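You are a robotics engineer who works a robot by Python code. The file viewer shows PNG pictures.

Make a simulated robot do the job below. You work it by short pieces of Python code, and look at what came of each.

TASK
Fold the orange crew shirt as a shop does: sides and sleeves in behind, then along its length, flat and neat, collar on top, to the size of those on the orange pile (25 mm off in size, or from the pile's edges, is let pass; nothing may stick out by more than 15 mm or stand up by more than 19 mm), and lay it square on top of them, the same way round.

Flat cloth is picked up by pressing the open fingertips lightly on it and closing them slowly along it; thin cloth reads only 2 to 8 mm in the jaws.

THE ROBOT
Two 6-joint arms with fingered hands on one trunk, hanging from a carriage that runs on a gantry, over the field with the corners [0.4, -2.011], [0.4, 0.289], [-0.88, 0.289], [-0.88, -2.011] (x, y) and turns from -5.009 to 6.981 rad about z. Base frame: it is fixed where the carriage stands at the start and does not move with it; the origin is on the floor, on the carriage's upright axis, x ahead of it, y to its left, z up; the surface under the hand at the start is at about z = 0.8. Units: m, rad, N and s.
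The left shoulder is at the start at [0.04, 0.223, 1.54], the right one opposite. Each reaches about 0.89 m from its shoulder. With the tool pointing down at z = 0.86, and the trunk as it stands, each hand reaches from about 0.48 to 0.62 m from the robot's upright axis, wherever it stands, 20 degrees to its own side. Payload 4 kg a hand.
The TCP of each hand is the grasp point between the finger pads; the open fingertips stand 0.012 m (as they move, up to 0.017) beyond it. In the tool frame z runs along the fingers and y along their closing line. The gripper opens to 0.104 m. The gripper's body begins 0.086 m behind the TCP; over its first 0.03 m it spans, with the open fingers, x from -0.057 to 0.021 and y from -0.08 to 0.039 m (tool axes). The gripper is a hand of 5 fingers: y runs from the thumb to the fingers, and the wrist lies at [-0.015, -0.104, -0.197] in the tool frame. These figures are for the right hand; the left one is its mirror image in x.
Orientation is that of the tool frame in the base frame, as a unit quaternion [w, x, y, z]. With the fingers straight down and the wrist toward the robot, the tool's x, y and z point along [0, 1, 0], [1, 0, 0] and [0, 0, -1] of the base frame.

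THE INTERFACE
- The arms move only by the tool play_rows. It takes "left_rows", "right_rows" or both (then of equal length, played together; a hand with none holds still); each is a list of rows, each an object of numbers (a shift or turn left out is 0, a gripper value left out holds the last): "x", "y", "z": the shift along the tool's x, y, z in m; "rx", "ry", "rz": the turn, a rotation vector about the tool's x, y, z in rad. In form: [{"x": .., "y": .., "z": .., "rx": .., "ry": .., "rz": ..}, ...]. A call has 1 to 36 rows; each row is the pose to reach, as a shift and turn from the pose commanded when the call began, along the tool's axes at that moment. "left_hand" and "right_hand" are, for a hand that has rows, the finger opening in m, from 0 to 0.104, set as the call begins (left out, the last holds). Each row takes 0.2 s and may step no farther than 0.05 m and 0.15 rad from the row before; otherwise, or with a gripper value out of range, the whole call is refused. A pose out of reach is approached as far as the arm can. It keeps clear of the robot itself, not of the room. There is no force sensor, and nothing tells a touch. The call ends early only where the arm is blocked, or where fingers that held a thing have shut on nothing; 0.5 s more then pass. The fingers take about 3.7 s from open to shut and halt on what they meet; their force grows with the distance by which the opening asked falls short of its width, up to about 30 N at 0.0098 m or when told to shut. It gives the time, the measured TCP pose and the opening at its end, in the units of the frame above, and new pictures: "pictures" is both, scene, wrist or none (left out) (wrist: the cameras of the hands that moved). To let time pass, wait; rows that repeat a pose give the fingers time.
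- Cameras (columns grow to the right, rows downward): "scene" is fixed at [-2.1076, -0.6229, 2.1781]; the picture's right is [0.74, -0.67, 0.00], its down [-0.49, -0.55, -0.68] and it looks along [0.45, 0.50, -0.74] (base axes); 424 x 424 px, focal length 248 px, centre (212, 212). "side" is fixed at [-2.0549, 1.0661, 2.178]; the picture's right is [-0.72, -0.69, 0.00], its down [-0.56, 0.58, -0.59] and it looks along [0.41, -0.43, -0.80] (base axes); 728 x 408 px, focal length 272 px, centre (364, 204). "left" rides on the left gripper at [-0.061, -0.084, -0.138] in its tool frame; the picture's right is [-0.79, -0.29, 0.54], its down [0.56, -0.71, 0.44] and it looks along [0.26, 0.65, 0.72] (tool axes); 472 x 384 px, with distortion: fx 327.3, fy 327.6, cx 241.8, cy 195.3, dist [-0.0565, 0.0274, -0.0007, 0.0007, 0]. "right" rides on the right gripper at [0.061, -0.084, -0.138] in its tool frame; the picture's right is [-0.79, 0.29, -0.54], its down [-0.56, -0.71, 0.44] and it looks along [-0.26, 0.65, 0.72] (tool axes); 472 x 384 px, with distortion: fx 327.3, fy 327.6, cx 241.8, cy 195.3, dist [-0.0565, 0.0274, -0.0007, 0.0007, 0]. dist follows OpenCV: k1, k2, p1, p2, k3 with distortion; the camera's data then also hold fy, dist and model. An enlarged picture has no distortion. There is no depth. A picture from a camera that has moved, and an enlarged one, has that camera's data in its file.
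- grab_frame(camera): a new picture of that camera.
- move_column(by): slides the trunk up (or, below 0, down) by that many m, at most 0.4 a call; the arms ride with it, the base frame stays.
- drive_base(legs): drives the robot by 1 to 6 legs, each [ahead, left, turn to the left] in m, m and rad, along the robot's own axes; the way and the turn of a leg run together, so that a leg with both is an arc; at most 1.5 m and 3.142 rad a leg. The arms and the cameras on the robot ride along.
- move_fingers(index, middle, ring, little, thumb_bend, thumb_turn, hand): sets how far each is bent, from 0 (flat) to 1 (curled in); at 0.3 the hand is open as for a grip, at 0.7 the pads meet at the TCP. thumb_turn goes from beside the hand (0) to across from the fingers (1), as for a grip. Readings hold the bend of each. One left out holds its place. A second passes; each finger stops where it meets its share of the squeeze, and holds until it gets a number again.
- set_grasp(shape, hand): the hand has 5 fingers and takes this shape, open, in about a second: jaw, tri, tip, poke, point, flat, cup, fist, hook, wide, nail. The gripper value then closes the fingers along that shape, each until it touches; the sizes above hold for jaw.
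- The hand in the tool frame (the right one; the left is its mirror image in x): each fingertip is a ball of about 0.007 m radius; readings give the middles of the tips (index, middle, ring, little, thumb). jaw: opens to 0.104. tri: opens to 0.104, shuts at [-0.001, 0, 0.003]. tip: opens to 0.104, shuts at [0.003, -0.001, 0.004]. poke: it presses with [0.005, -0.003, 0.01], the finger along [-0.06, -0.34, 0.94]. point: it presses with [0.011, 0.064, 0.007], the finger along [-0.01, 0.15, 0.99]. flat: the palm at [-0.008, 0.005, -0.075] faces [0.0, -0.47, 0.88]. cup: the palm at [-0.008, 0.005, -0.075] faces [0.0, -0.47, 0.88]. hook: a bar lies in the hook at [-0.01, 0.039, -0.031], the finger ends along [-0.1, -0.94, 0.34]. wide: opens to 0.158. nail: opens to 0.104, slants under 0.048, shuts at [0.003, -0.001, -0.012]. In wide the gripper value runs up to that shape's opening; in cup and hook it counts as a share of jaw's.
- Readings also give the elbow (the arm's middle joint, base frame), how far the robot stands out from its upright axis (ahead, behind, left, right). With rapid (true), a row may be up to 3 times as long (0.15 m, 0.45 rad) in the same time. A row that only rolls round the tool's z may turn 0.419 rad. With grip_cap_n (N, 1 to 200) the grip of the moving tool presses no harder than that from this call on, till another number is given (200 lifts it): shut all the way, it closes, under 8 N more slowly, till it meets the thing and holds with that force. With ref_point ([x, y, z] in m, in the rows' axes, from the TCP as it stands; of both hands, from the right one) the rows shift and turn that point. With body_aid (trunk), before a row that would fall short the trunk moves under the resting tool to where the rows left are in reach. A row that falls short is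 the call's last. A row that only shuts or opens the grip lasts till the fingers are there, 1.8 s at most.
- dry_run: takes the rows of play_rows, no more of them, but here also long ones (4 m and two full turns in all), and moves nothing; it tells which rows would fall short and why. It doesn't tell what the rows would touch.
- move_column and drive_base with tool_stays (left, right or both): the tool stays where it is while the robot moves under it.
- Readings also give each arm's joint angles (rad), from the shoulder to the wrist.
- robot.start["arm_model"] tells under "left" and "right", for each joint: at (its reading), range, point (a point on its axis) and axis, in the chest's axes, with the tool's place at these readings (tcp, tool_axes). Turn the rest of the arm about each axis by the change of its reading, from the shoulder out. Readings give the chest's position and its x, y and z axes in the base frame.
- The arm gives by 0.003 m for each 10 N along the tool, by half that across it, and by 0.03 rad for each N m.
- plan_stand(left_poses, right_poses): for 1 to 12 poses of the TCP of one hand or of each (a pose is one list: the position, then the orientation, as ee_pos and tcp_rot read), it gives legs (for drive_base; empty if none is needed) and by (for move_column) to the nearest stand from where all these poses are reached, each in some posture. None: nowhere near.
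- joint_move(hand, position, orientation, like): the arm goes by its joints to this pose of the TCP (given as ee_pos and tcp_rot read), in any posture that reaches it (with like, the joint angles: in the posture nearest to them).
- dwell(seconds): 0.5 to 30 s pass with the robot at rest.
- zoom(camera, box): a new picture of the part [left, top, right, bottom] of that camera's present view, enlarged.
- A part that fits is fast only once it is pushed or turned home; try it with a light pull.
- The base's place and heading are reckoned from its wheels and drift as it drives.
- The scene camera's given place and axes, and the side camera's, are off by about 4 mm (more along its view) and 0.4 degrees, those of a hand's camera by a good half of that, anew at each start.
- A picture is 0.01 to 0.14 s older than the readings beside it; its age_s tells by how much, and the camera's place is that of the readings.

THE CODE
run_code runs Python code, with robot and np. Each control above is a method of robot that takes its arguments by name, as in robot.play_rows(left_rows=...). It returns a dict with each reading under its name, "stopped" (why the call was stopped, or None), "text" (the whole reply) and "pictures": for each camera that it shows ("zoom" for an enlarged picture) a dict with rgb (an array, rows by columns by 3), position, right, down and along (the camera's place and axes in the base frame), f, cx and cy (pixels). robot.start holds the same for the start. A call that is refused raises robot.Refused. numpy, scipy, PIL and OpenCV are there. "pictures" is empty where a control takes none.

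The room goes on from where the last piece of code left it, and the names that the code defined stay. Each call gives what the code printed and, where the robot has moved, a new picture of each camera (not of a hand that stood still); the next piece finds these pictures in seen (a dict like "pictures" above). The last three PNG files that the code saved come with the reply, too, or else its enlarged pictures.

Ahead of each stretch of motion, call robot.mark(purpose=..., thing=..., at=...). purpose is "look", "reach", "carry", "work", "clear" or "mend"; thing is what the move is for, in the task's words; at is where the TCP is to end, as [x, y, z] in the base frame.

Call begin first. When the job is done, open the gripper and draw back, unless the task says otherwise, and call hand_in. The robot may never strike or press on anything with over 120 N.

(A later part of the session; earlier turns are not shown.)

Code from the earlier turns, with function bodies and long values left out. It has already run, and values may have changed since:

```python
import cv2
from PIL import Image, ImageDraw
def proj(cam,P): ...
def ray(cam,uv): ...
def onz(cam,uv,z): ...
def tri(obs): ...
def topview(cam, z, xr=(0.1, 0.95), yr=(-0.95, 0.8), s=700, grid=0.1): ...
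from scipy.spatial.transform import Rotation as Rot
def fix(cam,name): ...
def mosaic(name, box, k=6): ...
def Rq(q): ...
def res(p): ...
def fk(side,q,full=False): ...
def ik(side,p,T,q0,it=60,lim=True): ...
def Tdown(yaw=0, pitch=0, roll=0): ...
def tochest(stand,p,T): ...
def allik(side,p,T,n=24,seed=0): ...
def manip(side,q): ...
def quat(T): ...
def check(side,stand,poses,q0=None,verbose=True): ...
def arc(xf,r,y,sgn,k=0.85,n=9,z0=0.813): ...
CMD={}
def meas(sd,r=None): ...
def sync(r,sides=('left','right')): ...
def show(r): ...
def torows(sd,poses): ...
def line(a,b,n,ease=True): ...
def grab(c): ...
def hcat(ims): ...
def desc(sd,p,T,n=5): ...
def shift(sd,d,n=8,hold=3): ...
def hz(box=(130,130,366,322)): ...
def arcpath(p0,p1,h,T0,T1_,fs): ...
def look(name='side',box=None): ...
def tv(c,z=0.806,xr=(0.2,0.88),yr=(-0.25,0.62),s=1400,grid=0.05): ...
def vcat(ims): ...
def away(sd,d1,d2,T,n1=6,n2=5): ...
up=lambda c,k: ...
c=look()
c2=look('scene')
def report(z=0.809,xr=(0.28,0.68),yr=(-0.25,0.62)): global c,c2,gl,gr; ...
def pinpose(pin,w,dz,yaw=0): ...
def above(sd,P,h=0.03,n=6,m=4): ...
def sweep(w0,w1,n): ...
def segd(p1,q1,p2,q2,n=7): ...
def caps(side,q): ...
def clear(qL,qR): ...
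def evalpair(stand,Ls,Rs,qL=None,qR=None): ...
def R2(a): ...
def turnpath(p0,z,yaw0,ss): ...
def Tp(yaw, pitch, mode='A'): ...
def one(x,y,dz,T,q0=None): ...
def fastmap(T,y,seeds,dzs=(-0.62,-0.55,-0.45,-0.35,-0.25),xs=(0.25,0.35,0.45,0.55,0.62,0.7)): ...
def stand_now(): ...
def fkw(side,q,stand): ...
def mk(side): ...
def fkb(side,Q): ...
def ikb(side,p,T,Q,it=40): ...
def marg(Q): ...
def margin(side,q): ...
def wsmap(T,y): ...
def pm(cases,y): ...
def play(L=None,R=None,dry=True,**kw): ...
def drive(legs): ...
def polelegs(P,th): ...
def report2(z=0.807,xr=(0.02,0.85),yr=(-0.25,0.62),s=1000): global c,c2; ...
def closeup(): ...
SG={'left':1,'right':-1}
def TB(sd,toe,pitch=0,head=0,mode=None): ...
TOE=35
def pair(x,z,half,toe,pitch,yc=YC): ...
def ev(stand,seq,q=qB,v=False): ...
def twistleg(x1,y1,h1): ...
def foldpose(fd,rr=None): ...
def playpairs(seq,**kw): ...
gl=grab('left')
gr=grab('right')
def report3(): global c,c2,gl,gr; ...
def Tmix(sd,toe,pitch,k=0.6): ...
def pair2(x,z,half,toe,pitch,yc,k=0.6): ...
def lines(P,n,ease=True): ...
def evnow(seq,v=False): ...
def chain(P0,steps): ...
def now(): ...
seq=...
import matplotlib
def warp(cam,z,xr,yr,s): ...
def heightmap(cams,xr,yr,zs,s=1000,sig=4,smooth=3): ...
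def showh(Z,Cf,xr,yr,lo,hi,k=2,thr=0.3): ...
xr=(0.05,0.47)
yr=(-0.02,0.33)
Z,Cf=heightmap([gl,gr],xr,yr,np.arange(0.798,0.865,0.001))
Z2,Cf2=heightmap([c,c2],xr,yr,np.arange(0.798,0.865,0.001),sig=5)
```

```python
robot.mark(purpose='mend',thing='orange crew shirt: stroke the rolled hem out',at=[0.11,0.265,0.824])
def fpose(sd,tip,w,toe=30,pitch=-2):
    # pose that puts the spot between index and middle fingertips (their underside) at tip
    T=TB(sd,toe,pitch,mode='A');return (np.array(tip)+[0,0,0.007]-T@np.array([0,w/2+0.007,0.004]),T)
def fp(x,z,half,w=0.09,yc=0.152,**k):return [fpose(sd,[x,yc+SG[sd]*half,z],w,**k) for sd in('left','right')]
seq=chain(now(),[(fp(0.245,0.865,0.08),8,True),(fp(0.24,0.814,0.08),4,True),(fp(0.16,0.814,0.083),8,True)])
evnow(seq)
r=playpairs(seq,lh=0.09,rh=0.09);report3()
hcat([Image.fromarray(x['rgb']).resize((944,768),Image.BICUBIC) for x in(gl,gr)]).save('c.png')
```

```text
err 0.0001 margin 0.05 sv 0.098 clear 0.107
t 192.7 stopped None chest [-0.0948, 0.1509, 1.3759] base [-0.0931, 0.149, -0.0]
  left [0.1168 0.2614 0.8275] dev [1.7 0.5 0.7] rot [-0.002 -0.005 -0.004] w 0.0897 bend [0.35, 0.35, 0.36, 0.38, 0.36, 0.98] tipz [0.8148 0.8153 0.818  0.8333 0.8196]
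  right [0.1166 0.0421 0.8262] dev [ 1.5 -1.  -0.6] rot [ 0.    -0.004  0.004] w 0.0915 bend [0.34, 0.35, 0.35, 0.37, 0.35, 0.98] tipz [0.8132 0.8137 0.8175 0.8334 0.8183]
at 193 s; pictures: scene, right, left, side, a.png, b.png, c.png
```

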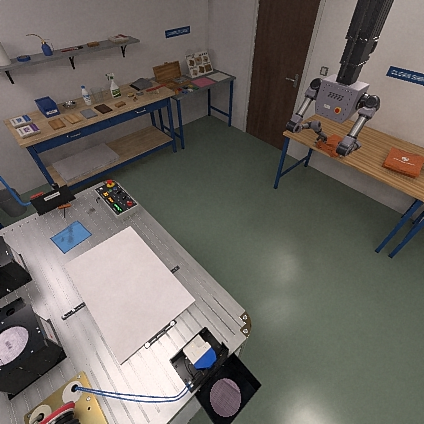

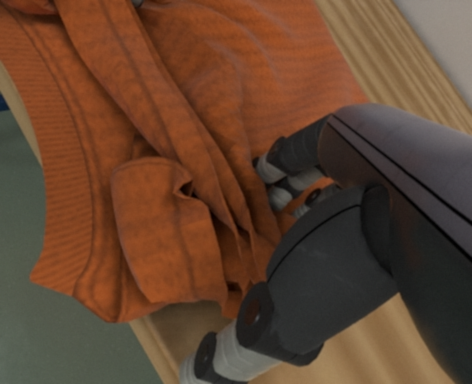

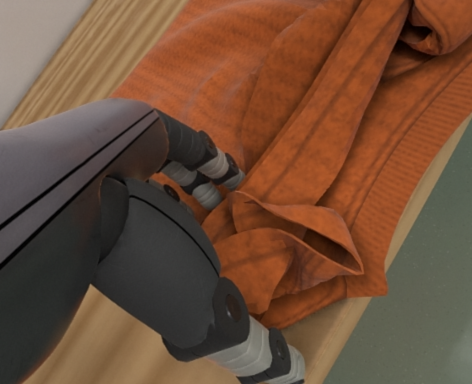

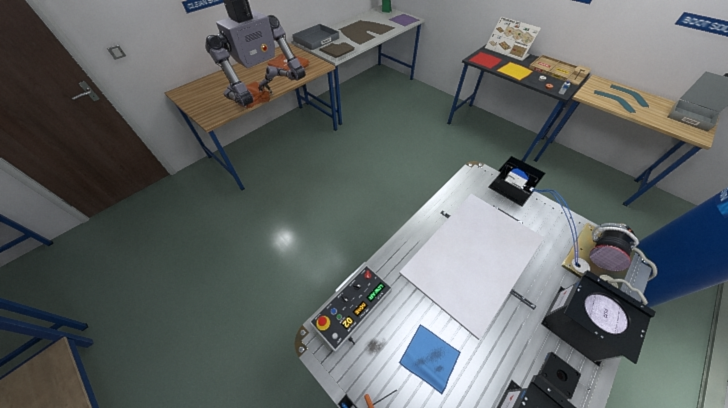

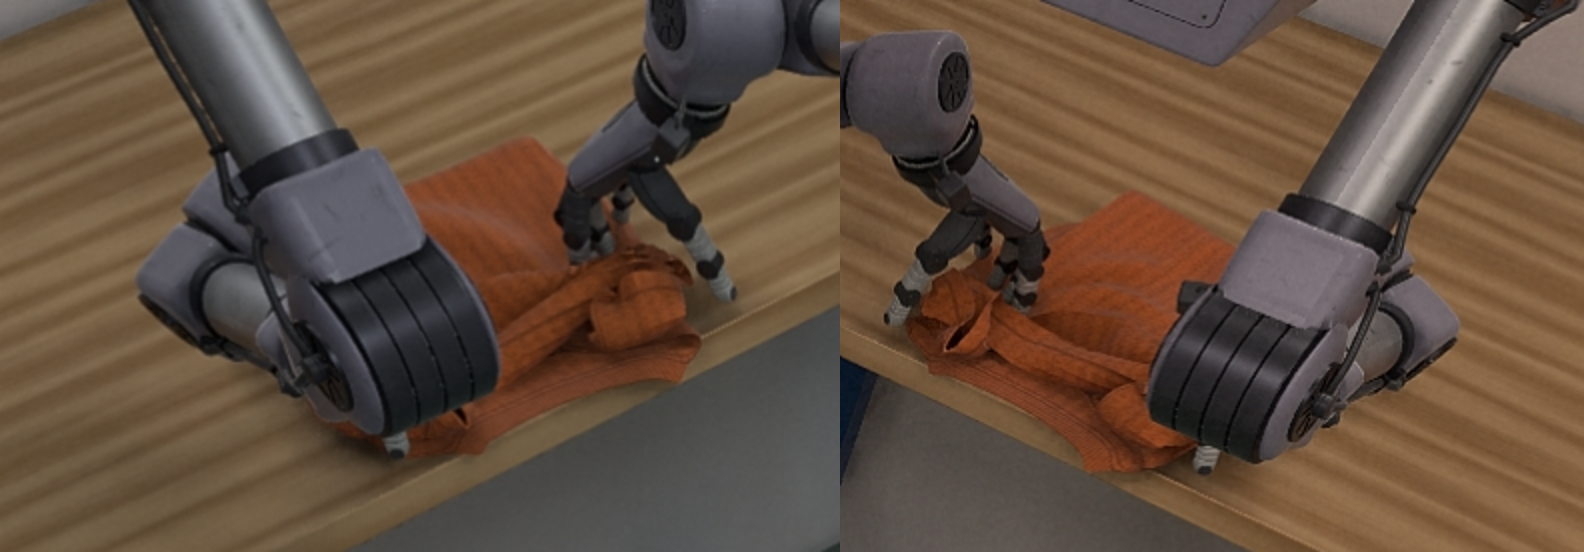

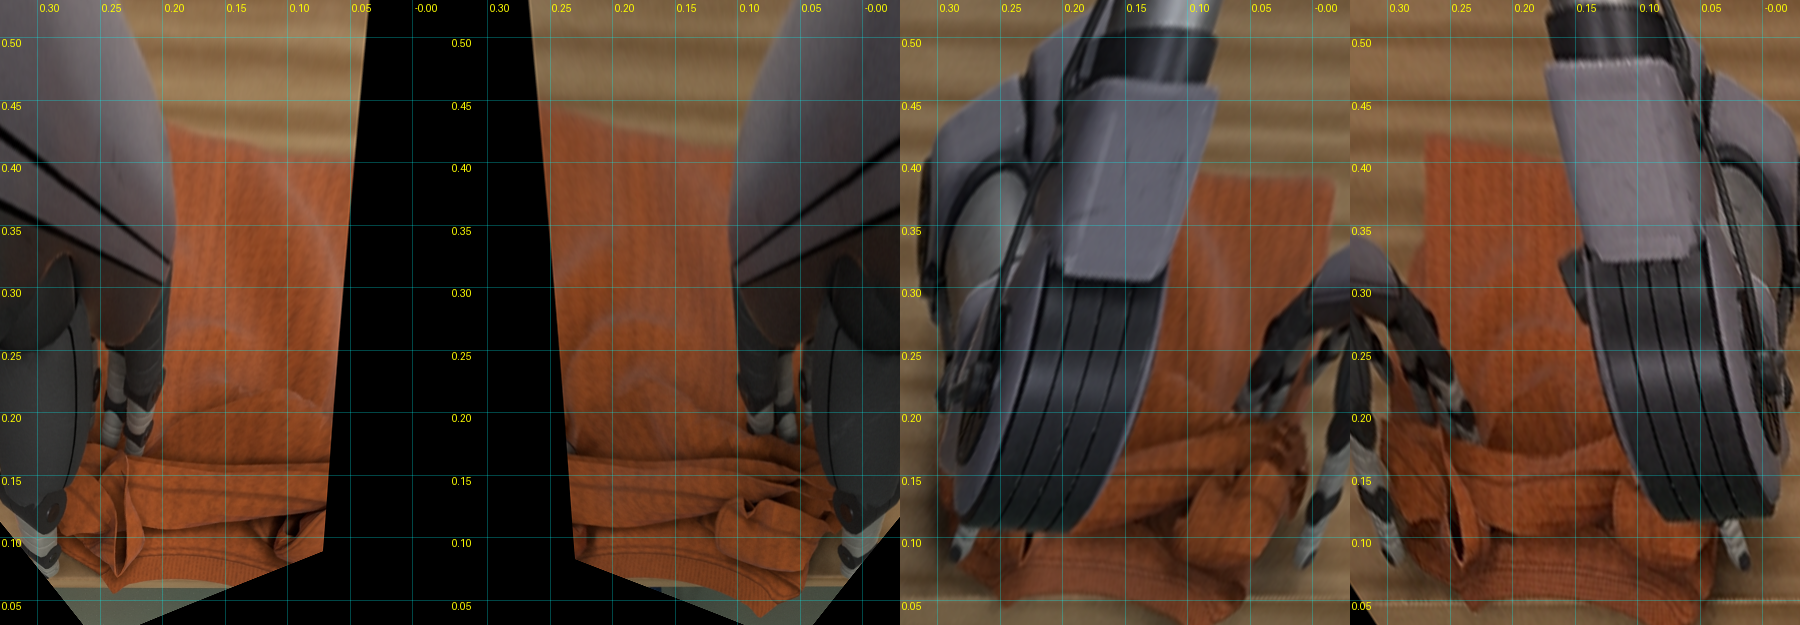

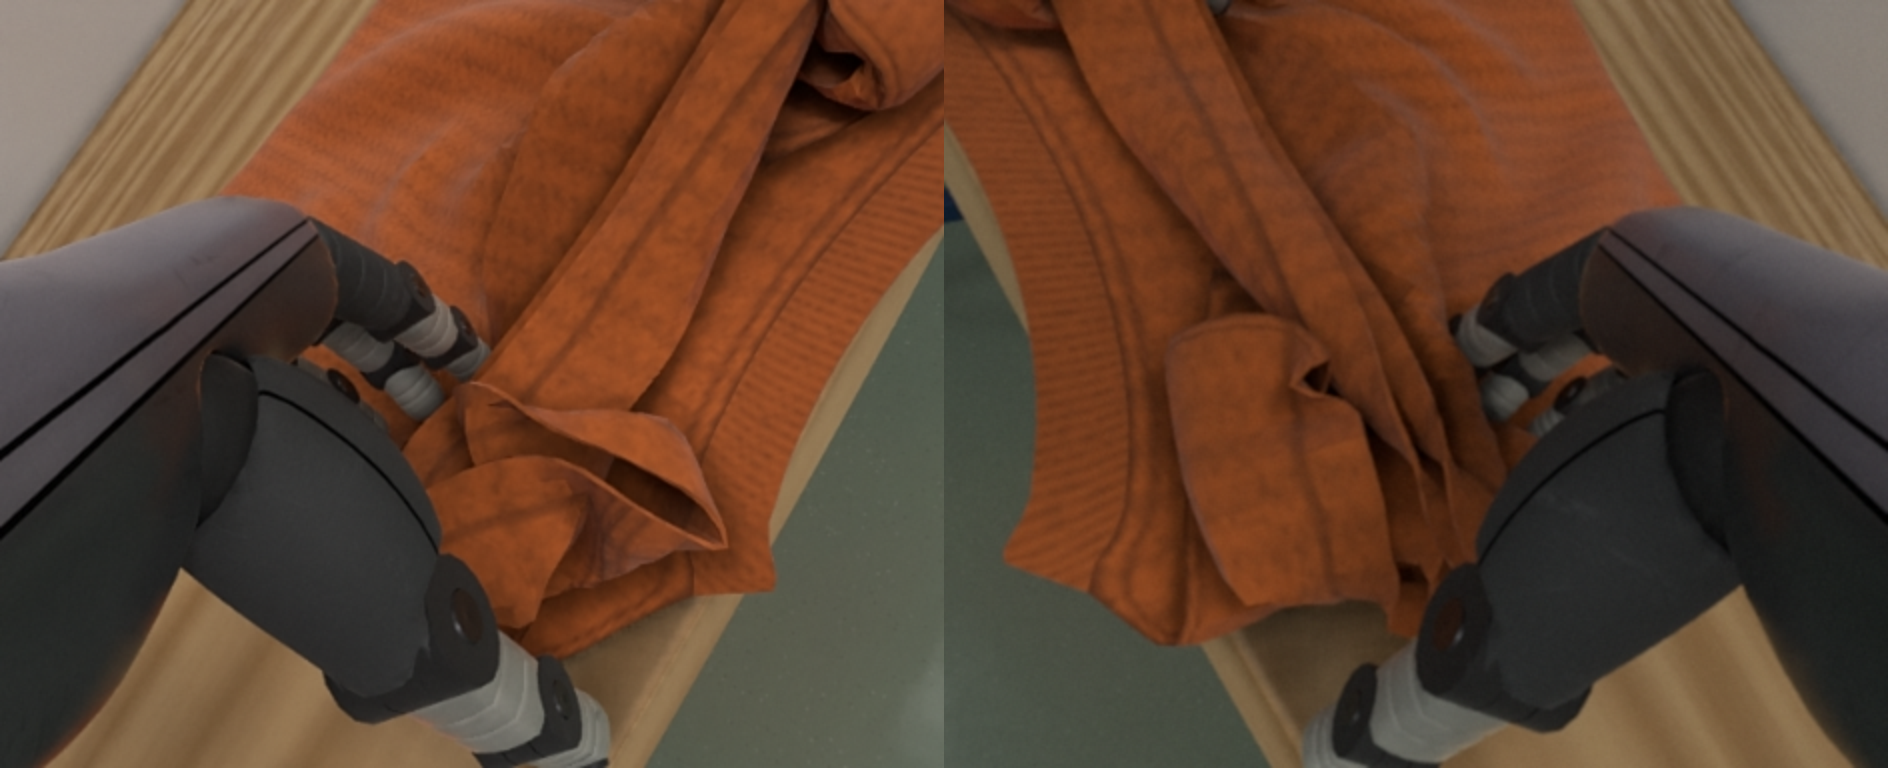

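```python
zl=robot.zoom(camera='left',box=[160,110,420,360])['pictures']['zoom'];zr=robot.zoom(camera='right',box=[60,110,320,360])['pictures']['zoom']
hcat([Image.fromarray(x['rgb']).resize((x['rgb'].shape[1]*2,x['rgb'].shape[0]*2),Image.BICUBIC) for x in(zl,zr)]).save('a.png')
a=fix(mosaic('side',[243,84,275,108]),'side');b=fix(mosaic('scene',[313,135,340,157]),'scene');hcat([up(a,4),up(b,4)]).save('b.png')
hcat([topview(g,0.83,(0.03,0.25),(-0.02,0.32),2600,0.025) for g in(gl,gr)]).save('c.png')
```

```text
at 193 s; pictures: a.png, b.png, c.png
```

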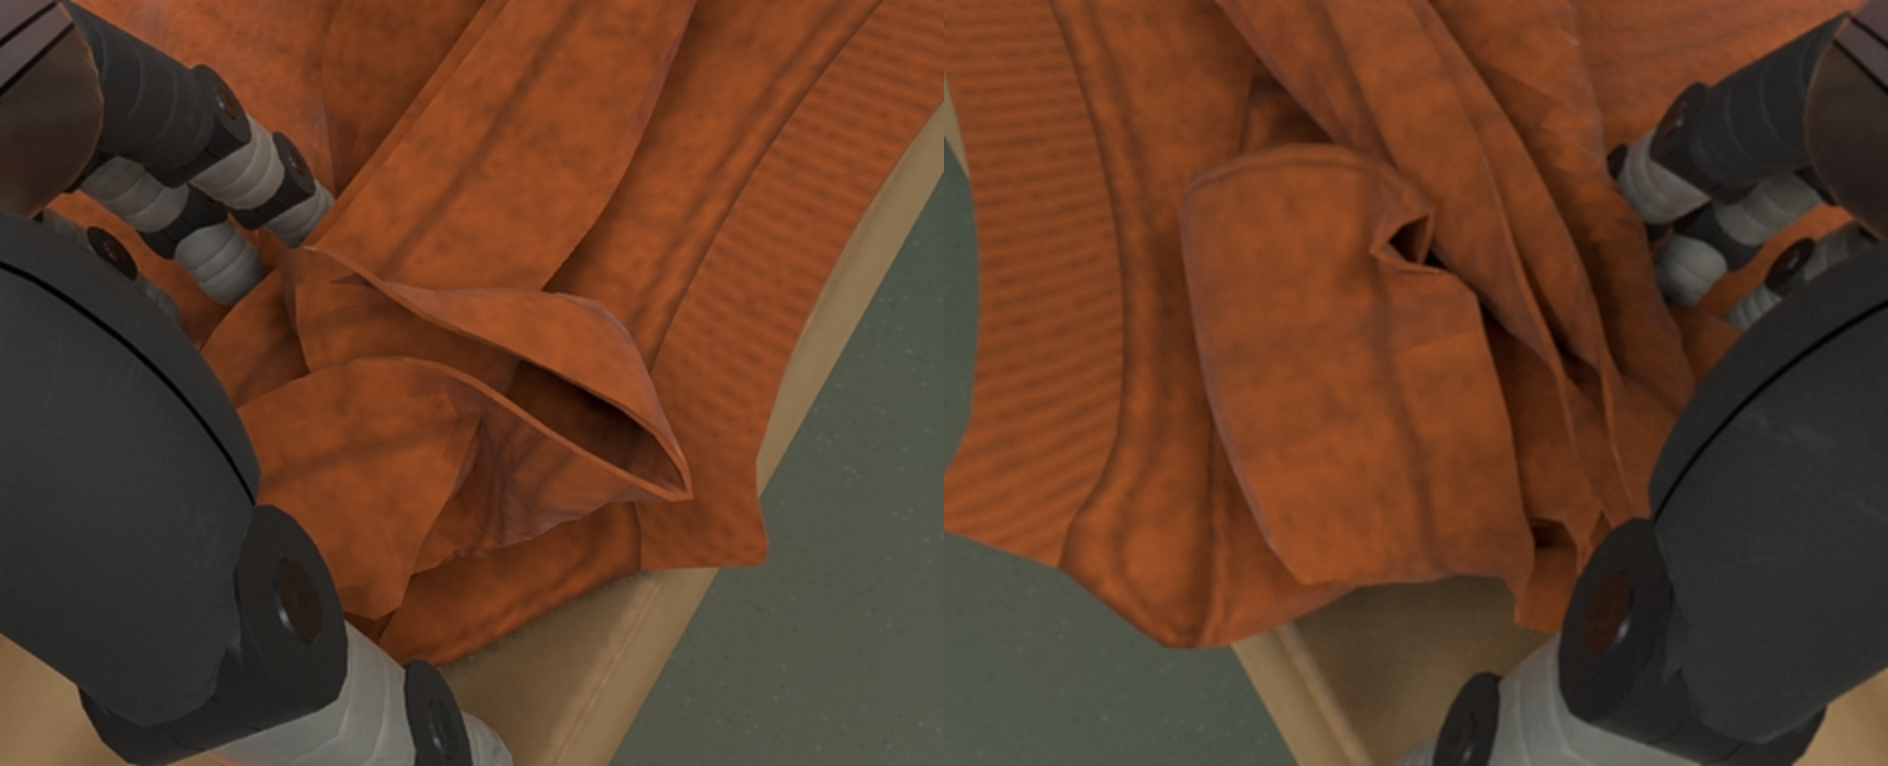

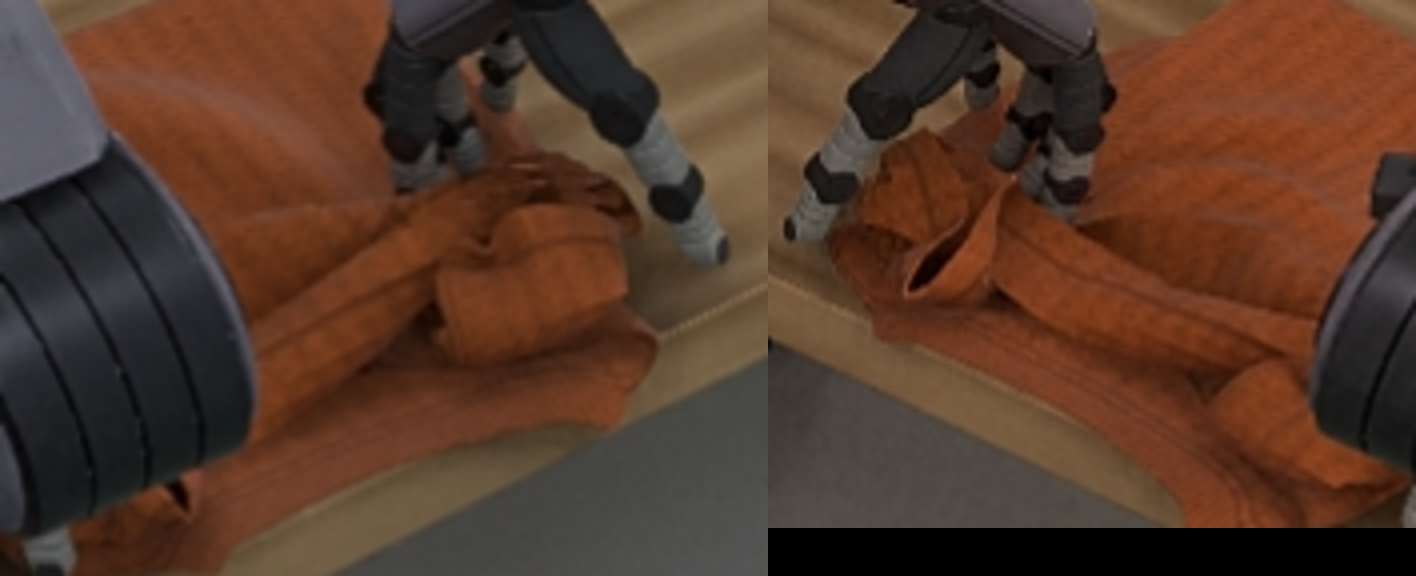

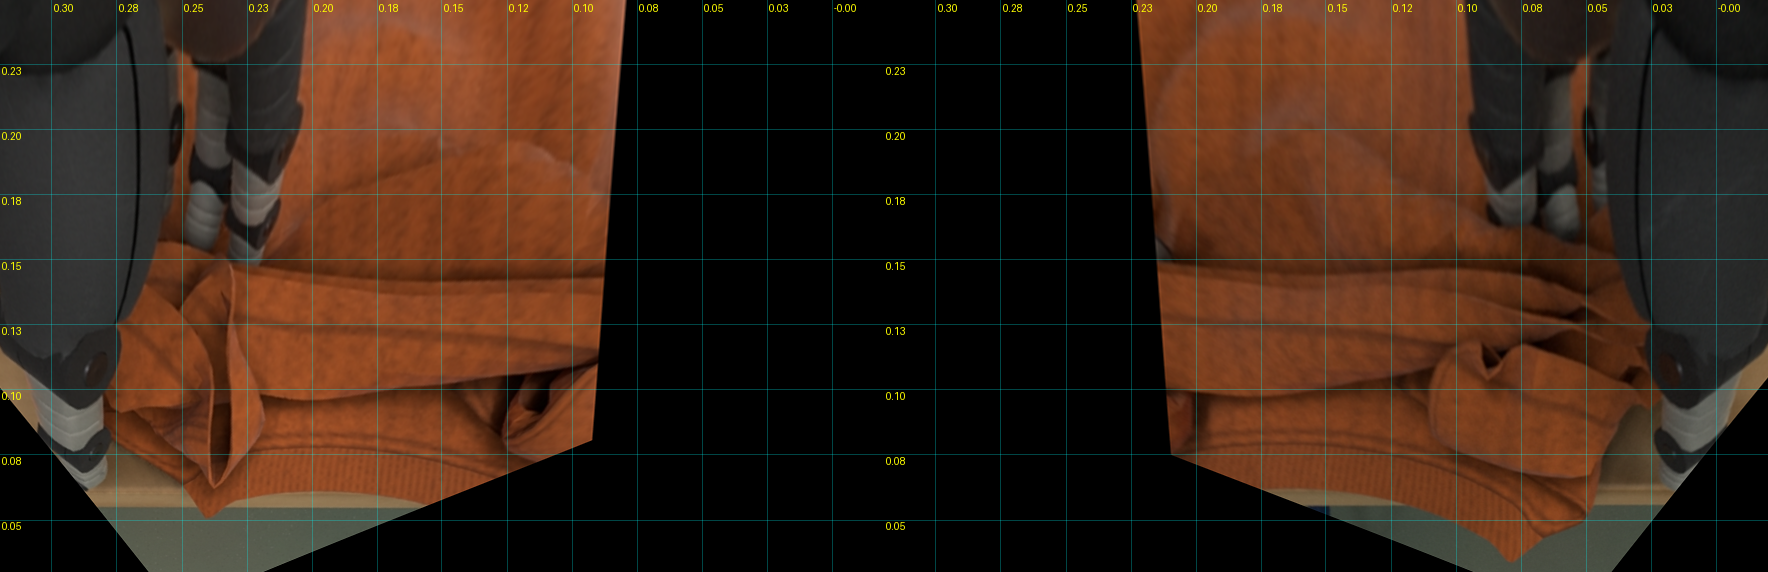

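```python
robot.mark(purpose='mend',thing='orange crew shirt: pin the hem half and stroke the rolled hem out',at=[0.14,0.23,0.823])
def Troll(sd,toe,pitch,roll,head=0):
    # roll>0: wrist leans outward
    return Rot.from_euler('z',head-SG[sd]*toe,degrees=True).as_matrix()@Rot.from_euler('y',-pitch,degrees=True).as_matrix()@Rot.from_euler('x',-SG[sd]*roll,degrees=True).as_matrix()@Tdown()
def pinp(sd,pin,w,dz,toe=15,roll=12,head=0):
    yf=w/2+0.007;yt=-(w/2+0.0075);zt=0.004-0.002*w/0.104;F_=np.array([0.010*SG[sd],yf,0.004]);Th=np.array([0,yt,zt])
    best=min(np.arange(-25,10,0.1),key=lambda p:abs((Troll(sd,toe,p,roll)@(Th-F_))[2]-dz))
    T=Troll(sd,toe,best,roll,head);return (np.array(pin)+[0,0,0.007]-T@F_,T)
PIN={'left':[0.198,0.228,0.811],'right':[0.195,0.078,0.811]}
def pins(w,dz,up_=0):return [pinp(sd,np.array(PIN[sd])+[0,0,up_],w,dz) for sd in('left','right')]
print(pins(0.014,0.004)[0][1].round(2))
P0=now();Pup=[(p+[0.008,0,0.05],T) for p,T in P0]
seq=chain(P0,[(Pup,3,False)]);r=playpairs(seq,quiet=True)
seq=chain(now(),[(pins(0.014,0.004,0.055),12,True),(pins(0.014,0.004),5,True)])
evnow(seq+[pins(w,0.002) for w in(0.04,0.07,0.104)])
r=playpairs(seq,lh=0.014,rh=0.014);report3()
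hcat([Image.fromarray(x['rgb']).resize((708,576),Image.BICUBIC) for x in(gl,gr)]).save('c.png')
```

```text
[[ 0.24  0.96 -0.11]
 [ 0.95 -0.26 -0.19]
 [-0.21 -0.06 -0.98]]
err 0.0001 margin 0.01 sv 0.095 clear 0.056
t 197.9 stopped None chest [-0.0949, 0.1509, 1.3759] base [-0.0931, 0.149, -0.0]
  left [0.1839 0.2233 0.8252] dev [1.4 0.4 0.4] rot [ 0.003 -0.001  0.   ] w 0.0136 bend [0.64, 0.65, 0.64, 0.64, 0.64, 1.0] tipz [0.8147 0.8124 0.8123 0.8196 0.8162]
  right [0.1807 0.0827 0.8245] dev [ 1.2 -0.4 -0.3] rot [-0.003 -0.009  0.003] w 0.0131 bend [0.65, 0.65, 0.65, 0.65, 0.65, 1.0] tipz [0.8147 0.8121 0.8111 0.8191 0.8153]
at 198 s; pictures: scene, right, left, side, a.png, b.png, c.png
```

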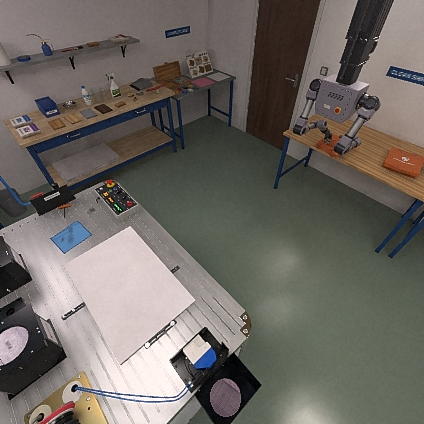

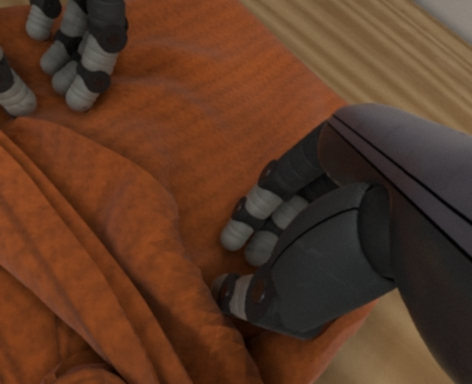

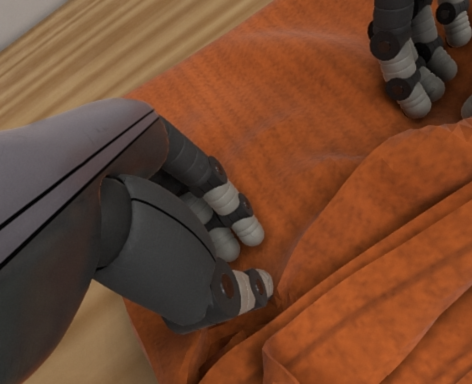

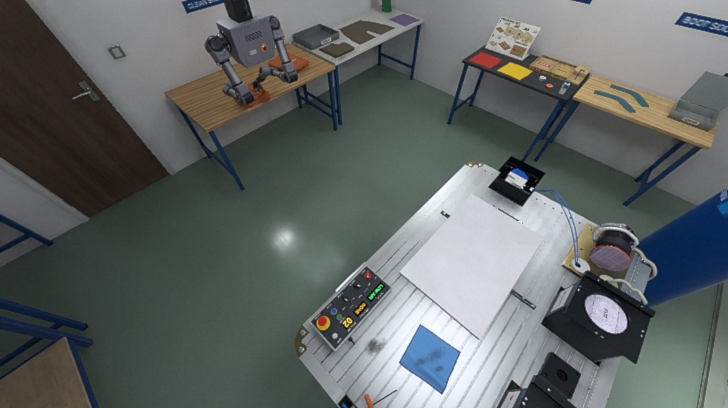

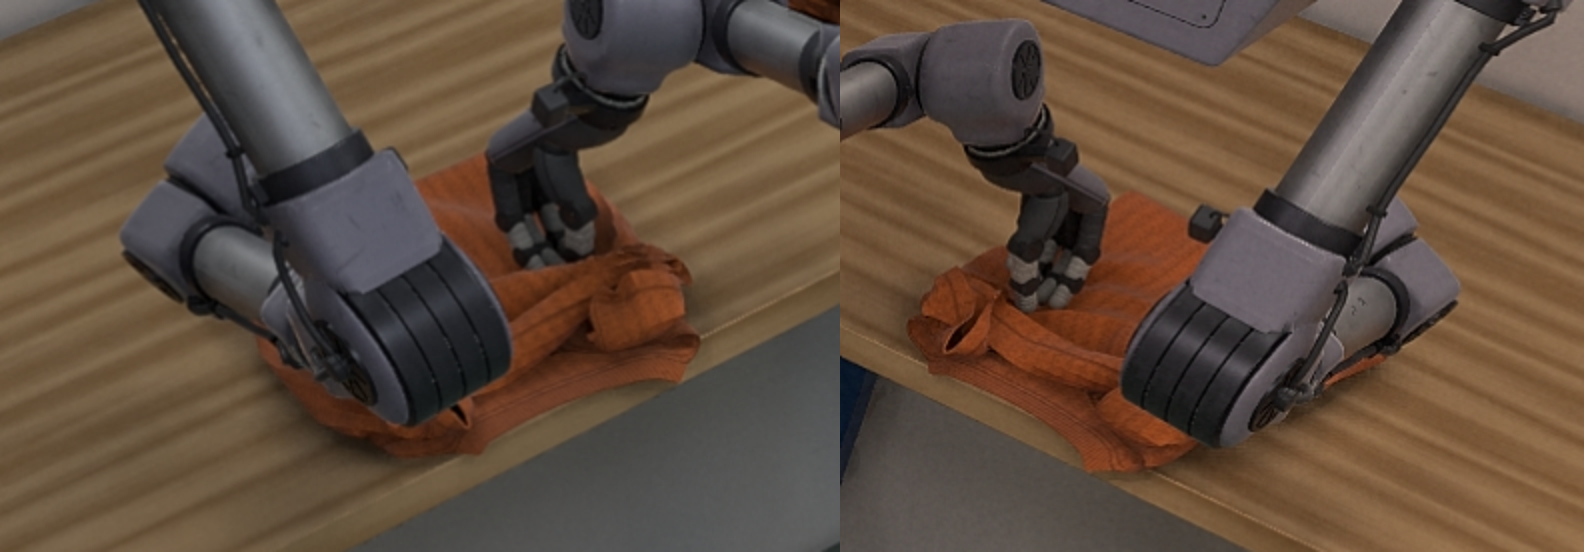

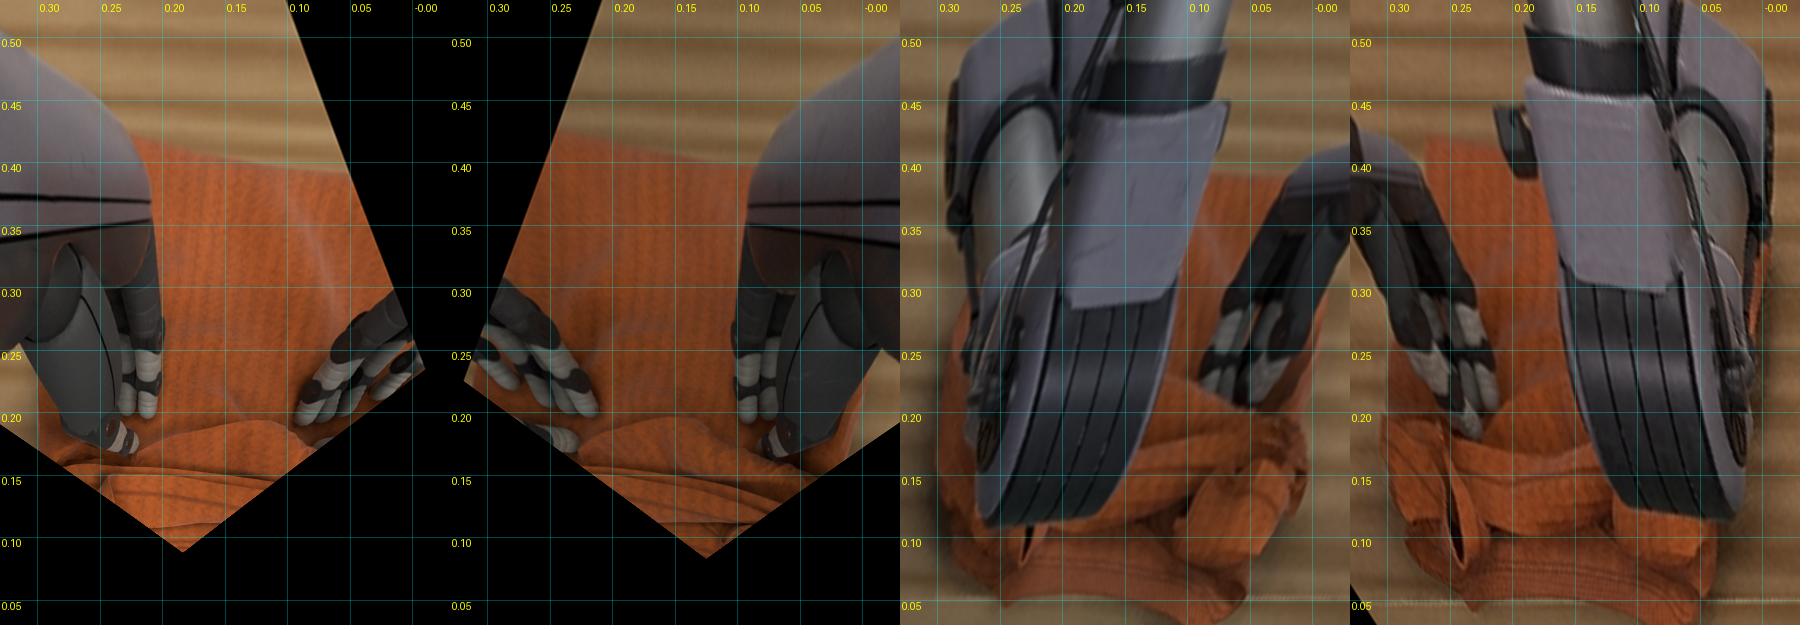

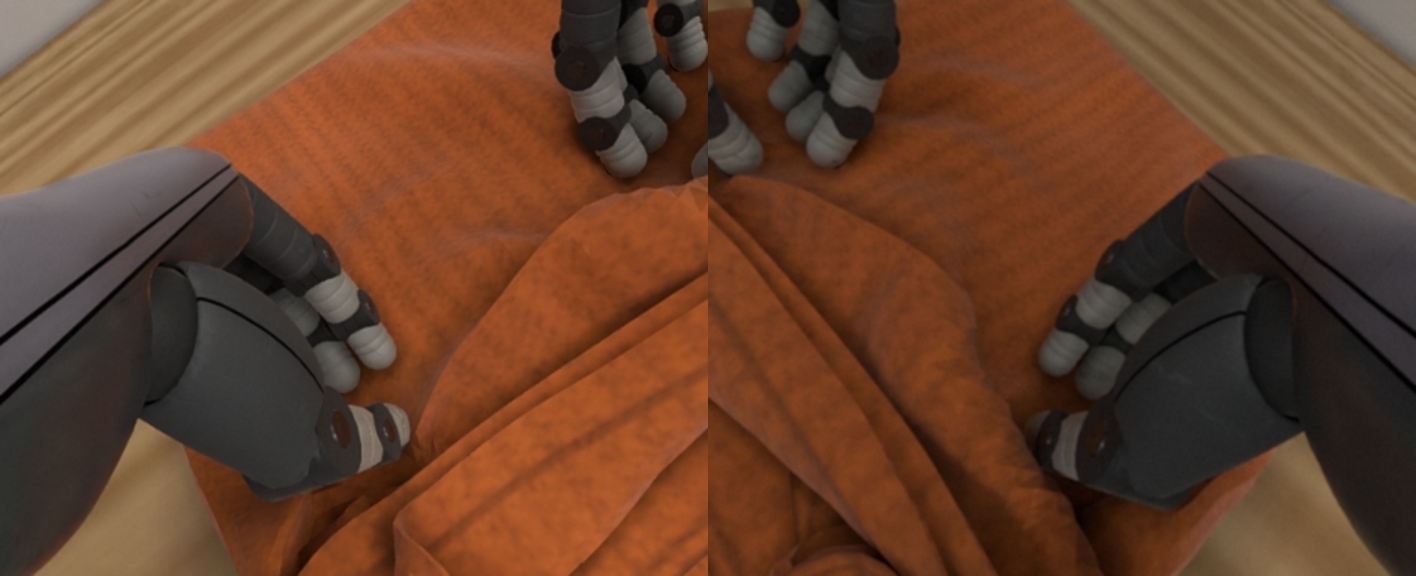

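```python
PIN['left'][2]=0.808;PIN['right'][2]=0.8075
r=playpairs(chain(now(),[(pins(0.014,0.0055),2,False)]))
w0=0.014
for w1,dz in((0.036,0.0055),(0.058,0.005),(0.081,0.004),(0.104,0.003)):
    ws=np.linspace(w0,w1,6)[1:];r=playpairs([pins(w,dz) for w in ws],lh=w1,rh=w1);w0=w1
report3()
hcat([Image.fromarray(x['rgb']).resize((708,576),Image.BICUBIC) for x in(gl,gr)]).save('c.png')
```

```text
t 198.8 stopped None chest [-0.0948, 0.1509, 1.3759] base [-0.0931, 0.149, -0.0]
  left [0.1844 0.2236 0.8236] dev [1.5 0.8 1.1] rot [-0.002 -0.003  0.   ] w 0.0138 bend [0.64, 0.65, 0.65, 0.64, 0.64, 1.0] tipz [0.8125 0.81   0.8099 0.817  0.8153]
  right [0.1818 0.0828 0.8233] dev [ 1.9 -0.4  1.3] rot [-0.004 -0.014  0.003] w 0.0124 bend [0.65, 0.66, 0.66, 0.65, 0.65, 1.0] tipz [0.8128 0.8095 0.8093 0.8173 0.8148]
t 200.4 stopped None chest [-0.0941, 0.1509, 1.3758] base [-0.093, 0.149, -0.0]
  left [0.1744 0.2259 0.8236] dev [2.5 0.2 1.3] rot [-0.006 -0.001 -0.   ] w 0.032 bend [0.63, 0.55, 0.57, 0.58, 0.63, 1.0] tipz [0.8139 0.8104 0.8097 0.8168 0.8174]
  right [0.1725 0.0795 0.8235] dev [ 3.6 -0.8  1.7] rot [-0.008 -0.012 -0.002] w 0.0327 bend [0.61, 0.56, 0.56, 0.58, 0.62, 1.0] tipz [0.8141 0.8107 0.8101 0.8175 0.8165]
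t 202.8 stopped None chest [-0.0949, 0.1508, 1.3759] base [-0.093, 0.1489, -0.0]
  left [0.1618 0.2285 0.8233] dev [ 0.7 -0.1  1.4] rot [-0.004 -0.002 -0.001] w 0.0607 bend [0.47, 0.46, 0.44, 0.47, 0.46, 1.0] tipz [0.8141 0.8091 0.8092 0.8167 0.814 ]
  right [0.1591 0.0763 0.8232] dev [ 1.  -1.1  1.8] rot [-0.001 -0.01  -0.002] w 0.0603 bend [0.48, 0.46, 0.46, 0.48, 0.48, 0.99] tipz [0.8129 0.8109 0.8094 0.8166 0.8147]
t 205.2 stopped None chest [-0.0944, 0.1509, 1.3759] base [-0.093, 0.149, -0.0]
  left [0.1523 0.2319 0.8221] dev [2.5 0.3 0.9] rot [-0.003 -0.005 -0.002] w 0.0798 bend [0.41, 0.37, 0.4, 0.43, 0.41, 0.99] tipz [0.8121 0.8086 0.8088 0.8162 0.8105]
  right [0.1502 0.0737 0.8228] dev [ 3.4 -0.7  2.1] rot [-0.003 -0.01   0.   ] w 0.0835 bend [0.39, 0.37, 0.34, 0.4, 0.38, 0.99] tipz [0.814  0.8098 0.8105 0.8196 0.8122]
t 208.5 stopped None chest [-0.0944, 0.1508, 1.3759] base [-0.0931, 0.149, -0.0]
  left [0.1402 0.235  0.8208] dev [1.6 0.4 0.3] rot [-0.003 -0.006 -0.003] w 0.0973 bend [0.32, 0.3, 0.3, 0.3, 0.34, 0.98] tipz [0.813  0.8085 0.8086 0.8206 0.8108]
  right [0.139  0.0704 0.8216] dev [ 3.4 -1.   1.6] rot [-0.004 -0.015  0.002] w 0.0978 bend [0.31, 0.3, 0.29, 0.31, 0.34, 0.98] tipz [0.815  0.8095 0.81   0.8226 0.8112]
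at 211 s; pictures: scene, right, left, side, a.png, b.png, c.png
```

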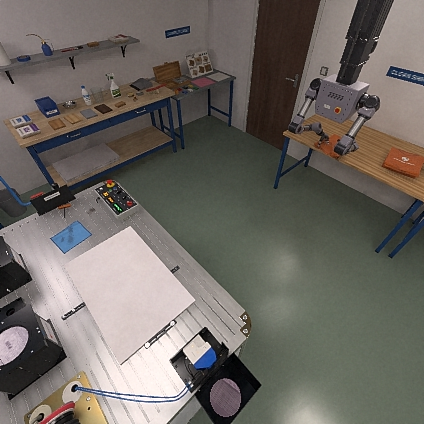

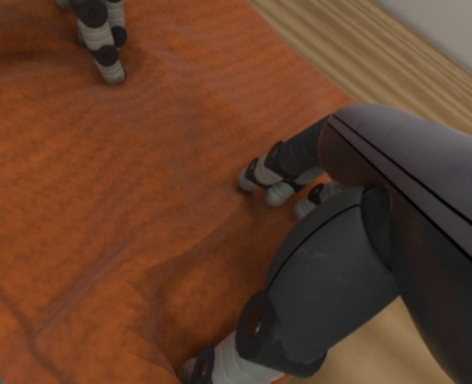

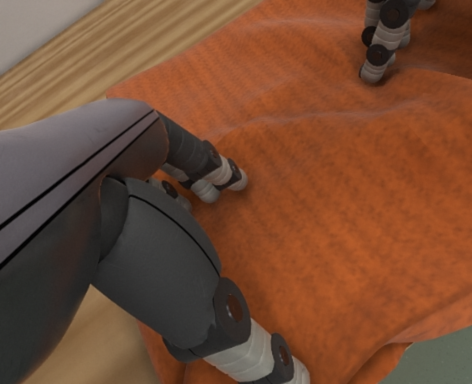

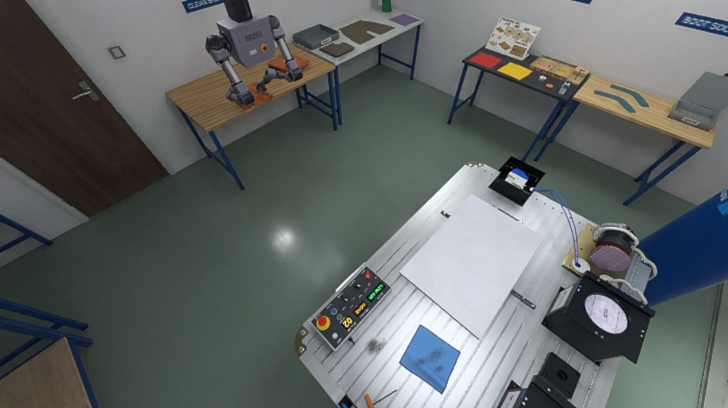

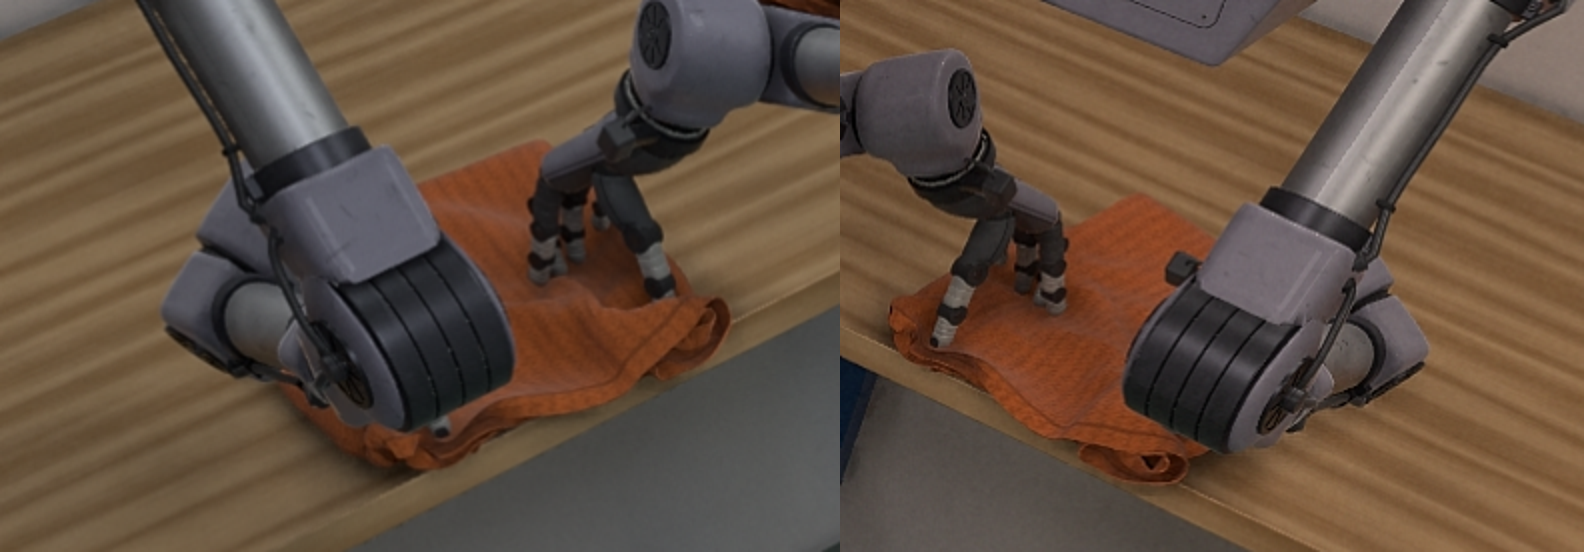

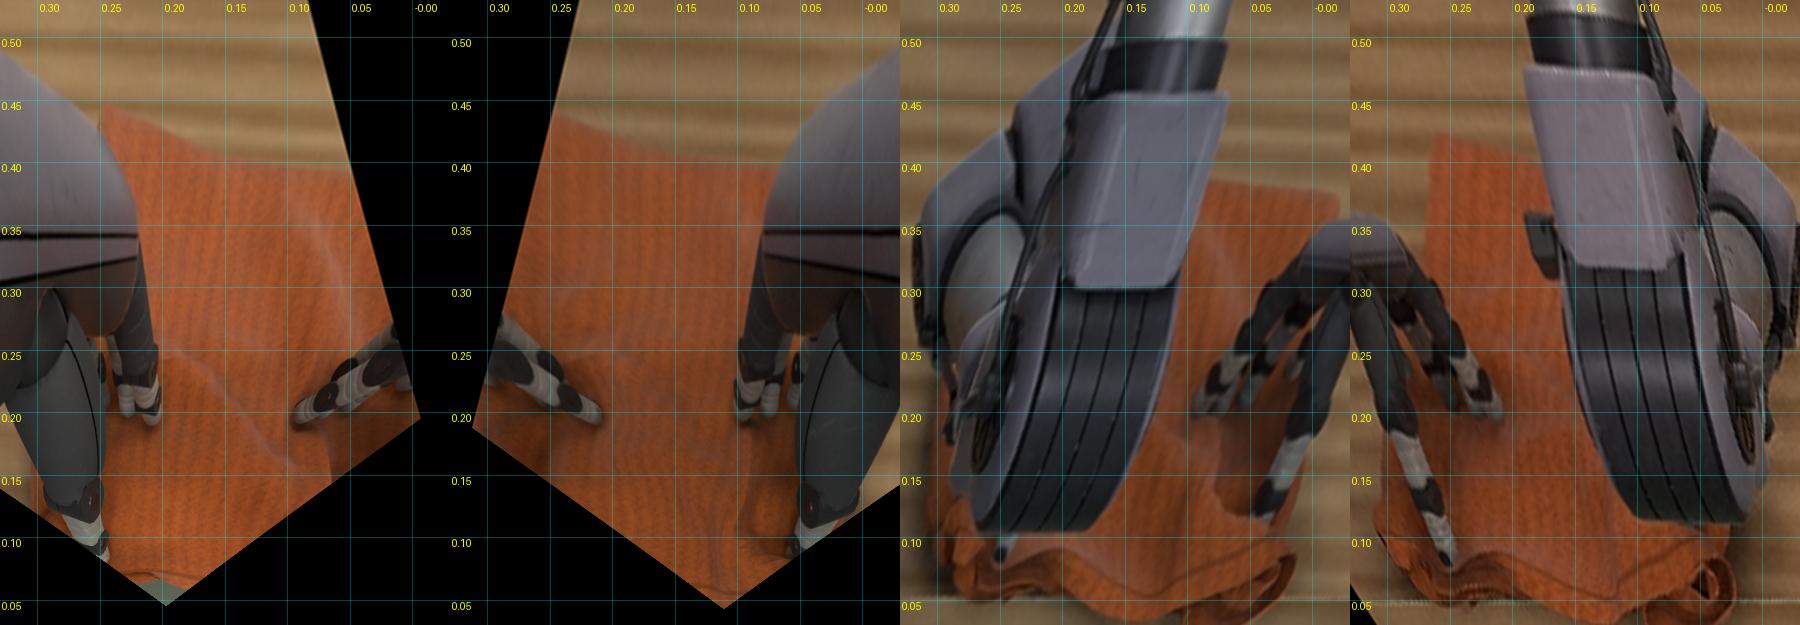

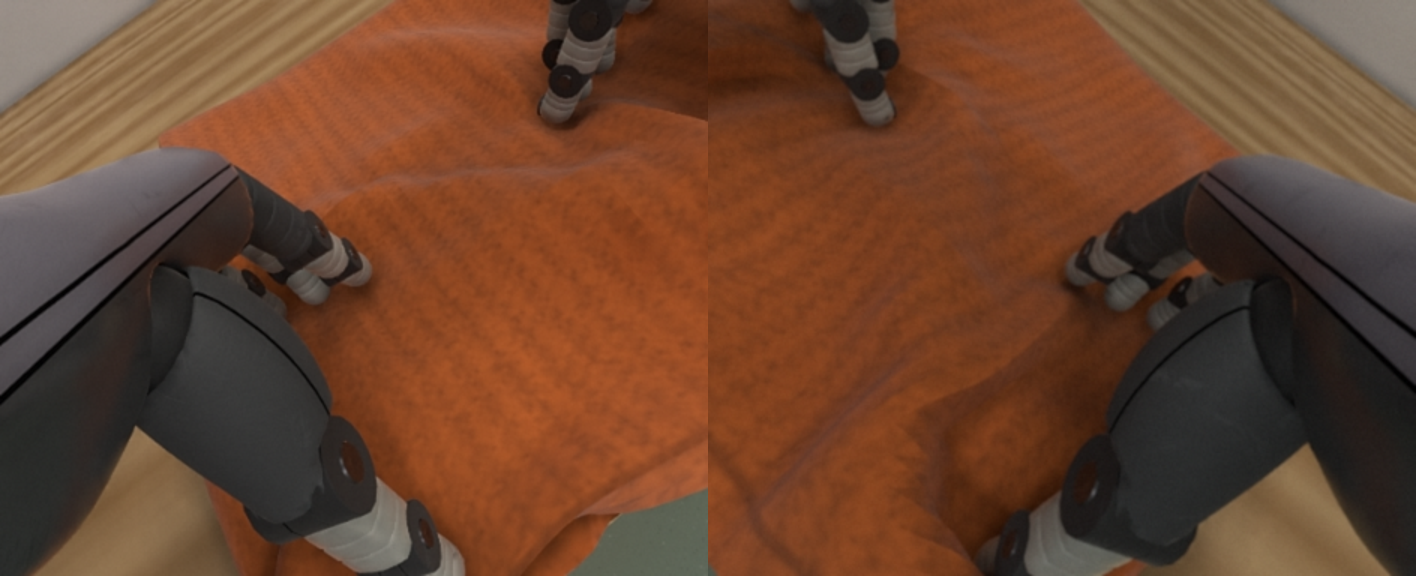

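```python
robot.mark(purpose='reach',thing='orange crew shirt: hem corners at the table edge',at=[-0.04,0.27,0.86])
P0=now();Pup=[(p+[0,0,0.05],T) for p,T in P0]
r=playpairs(chain(P0,[(Pup,3,False),(pair2(0.19,0.895,0.115,TOE,20,0.16,0),7,True)]),quiet=True)
LA=grab('left');RA=grab('right')
s_=stand_now();r=drive([twistleg(s_[0]-0.24,0.16,0)]);sync(r)
LB=grab('left');RB=grab('right')
hcat([Image.fromarray(x['rgb']).resize((944,768),Image.BICUBIC) for x in(LB,RB)]).save('c.png')
def report4(z=0.81,xr=(-0.02,0.48),yr=(-0.03,0.35)):
    global gl,gr,c,c2
    gl=grab('left');gr=grab('right')
    c=fix(mosaic('side',[215,72,285,118]),'side');c2=fix(mosaic('scene',[308,120,370,166]),'scene')
    hcat([up(c,2),up(c2,2)]).save('a.png')
    hcat([topview(g,z,xr,yr,1200,0.05) for g in(gl,gr,c,c2)]).save('b.png')
report4()
```

```text
t 219.2 stopped None chest [-0.3345, 0.1601, 1.3759] base [-0.3316, 0.1634, 0.003]
  left [-0.0491  0.2845  0.8951] dev [0.4 0.3 0.1] rot [-0.005  0.     0.   ] w 0.0971 bend [0.31, 0.3, 0.3, 0.3, 0.34, 0.98] tipz [0.9039 0.9045 0.9087 0.9237 0.8657]
  right [-0.0493  0.0539  0.8941] dev [ 0.2 -0.3 -0.9] rot [-0.003 -0.005 -0.   ] w 0.1028 bend [0.31, 0.3, 0.3, 0.31, 0.3, 0.98] tipz [0.9036 0.9035 0.9076 0.9228 0.8643]
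at 224 s; pictures: scene, right, left, side, c.png, a.png, b.png
```

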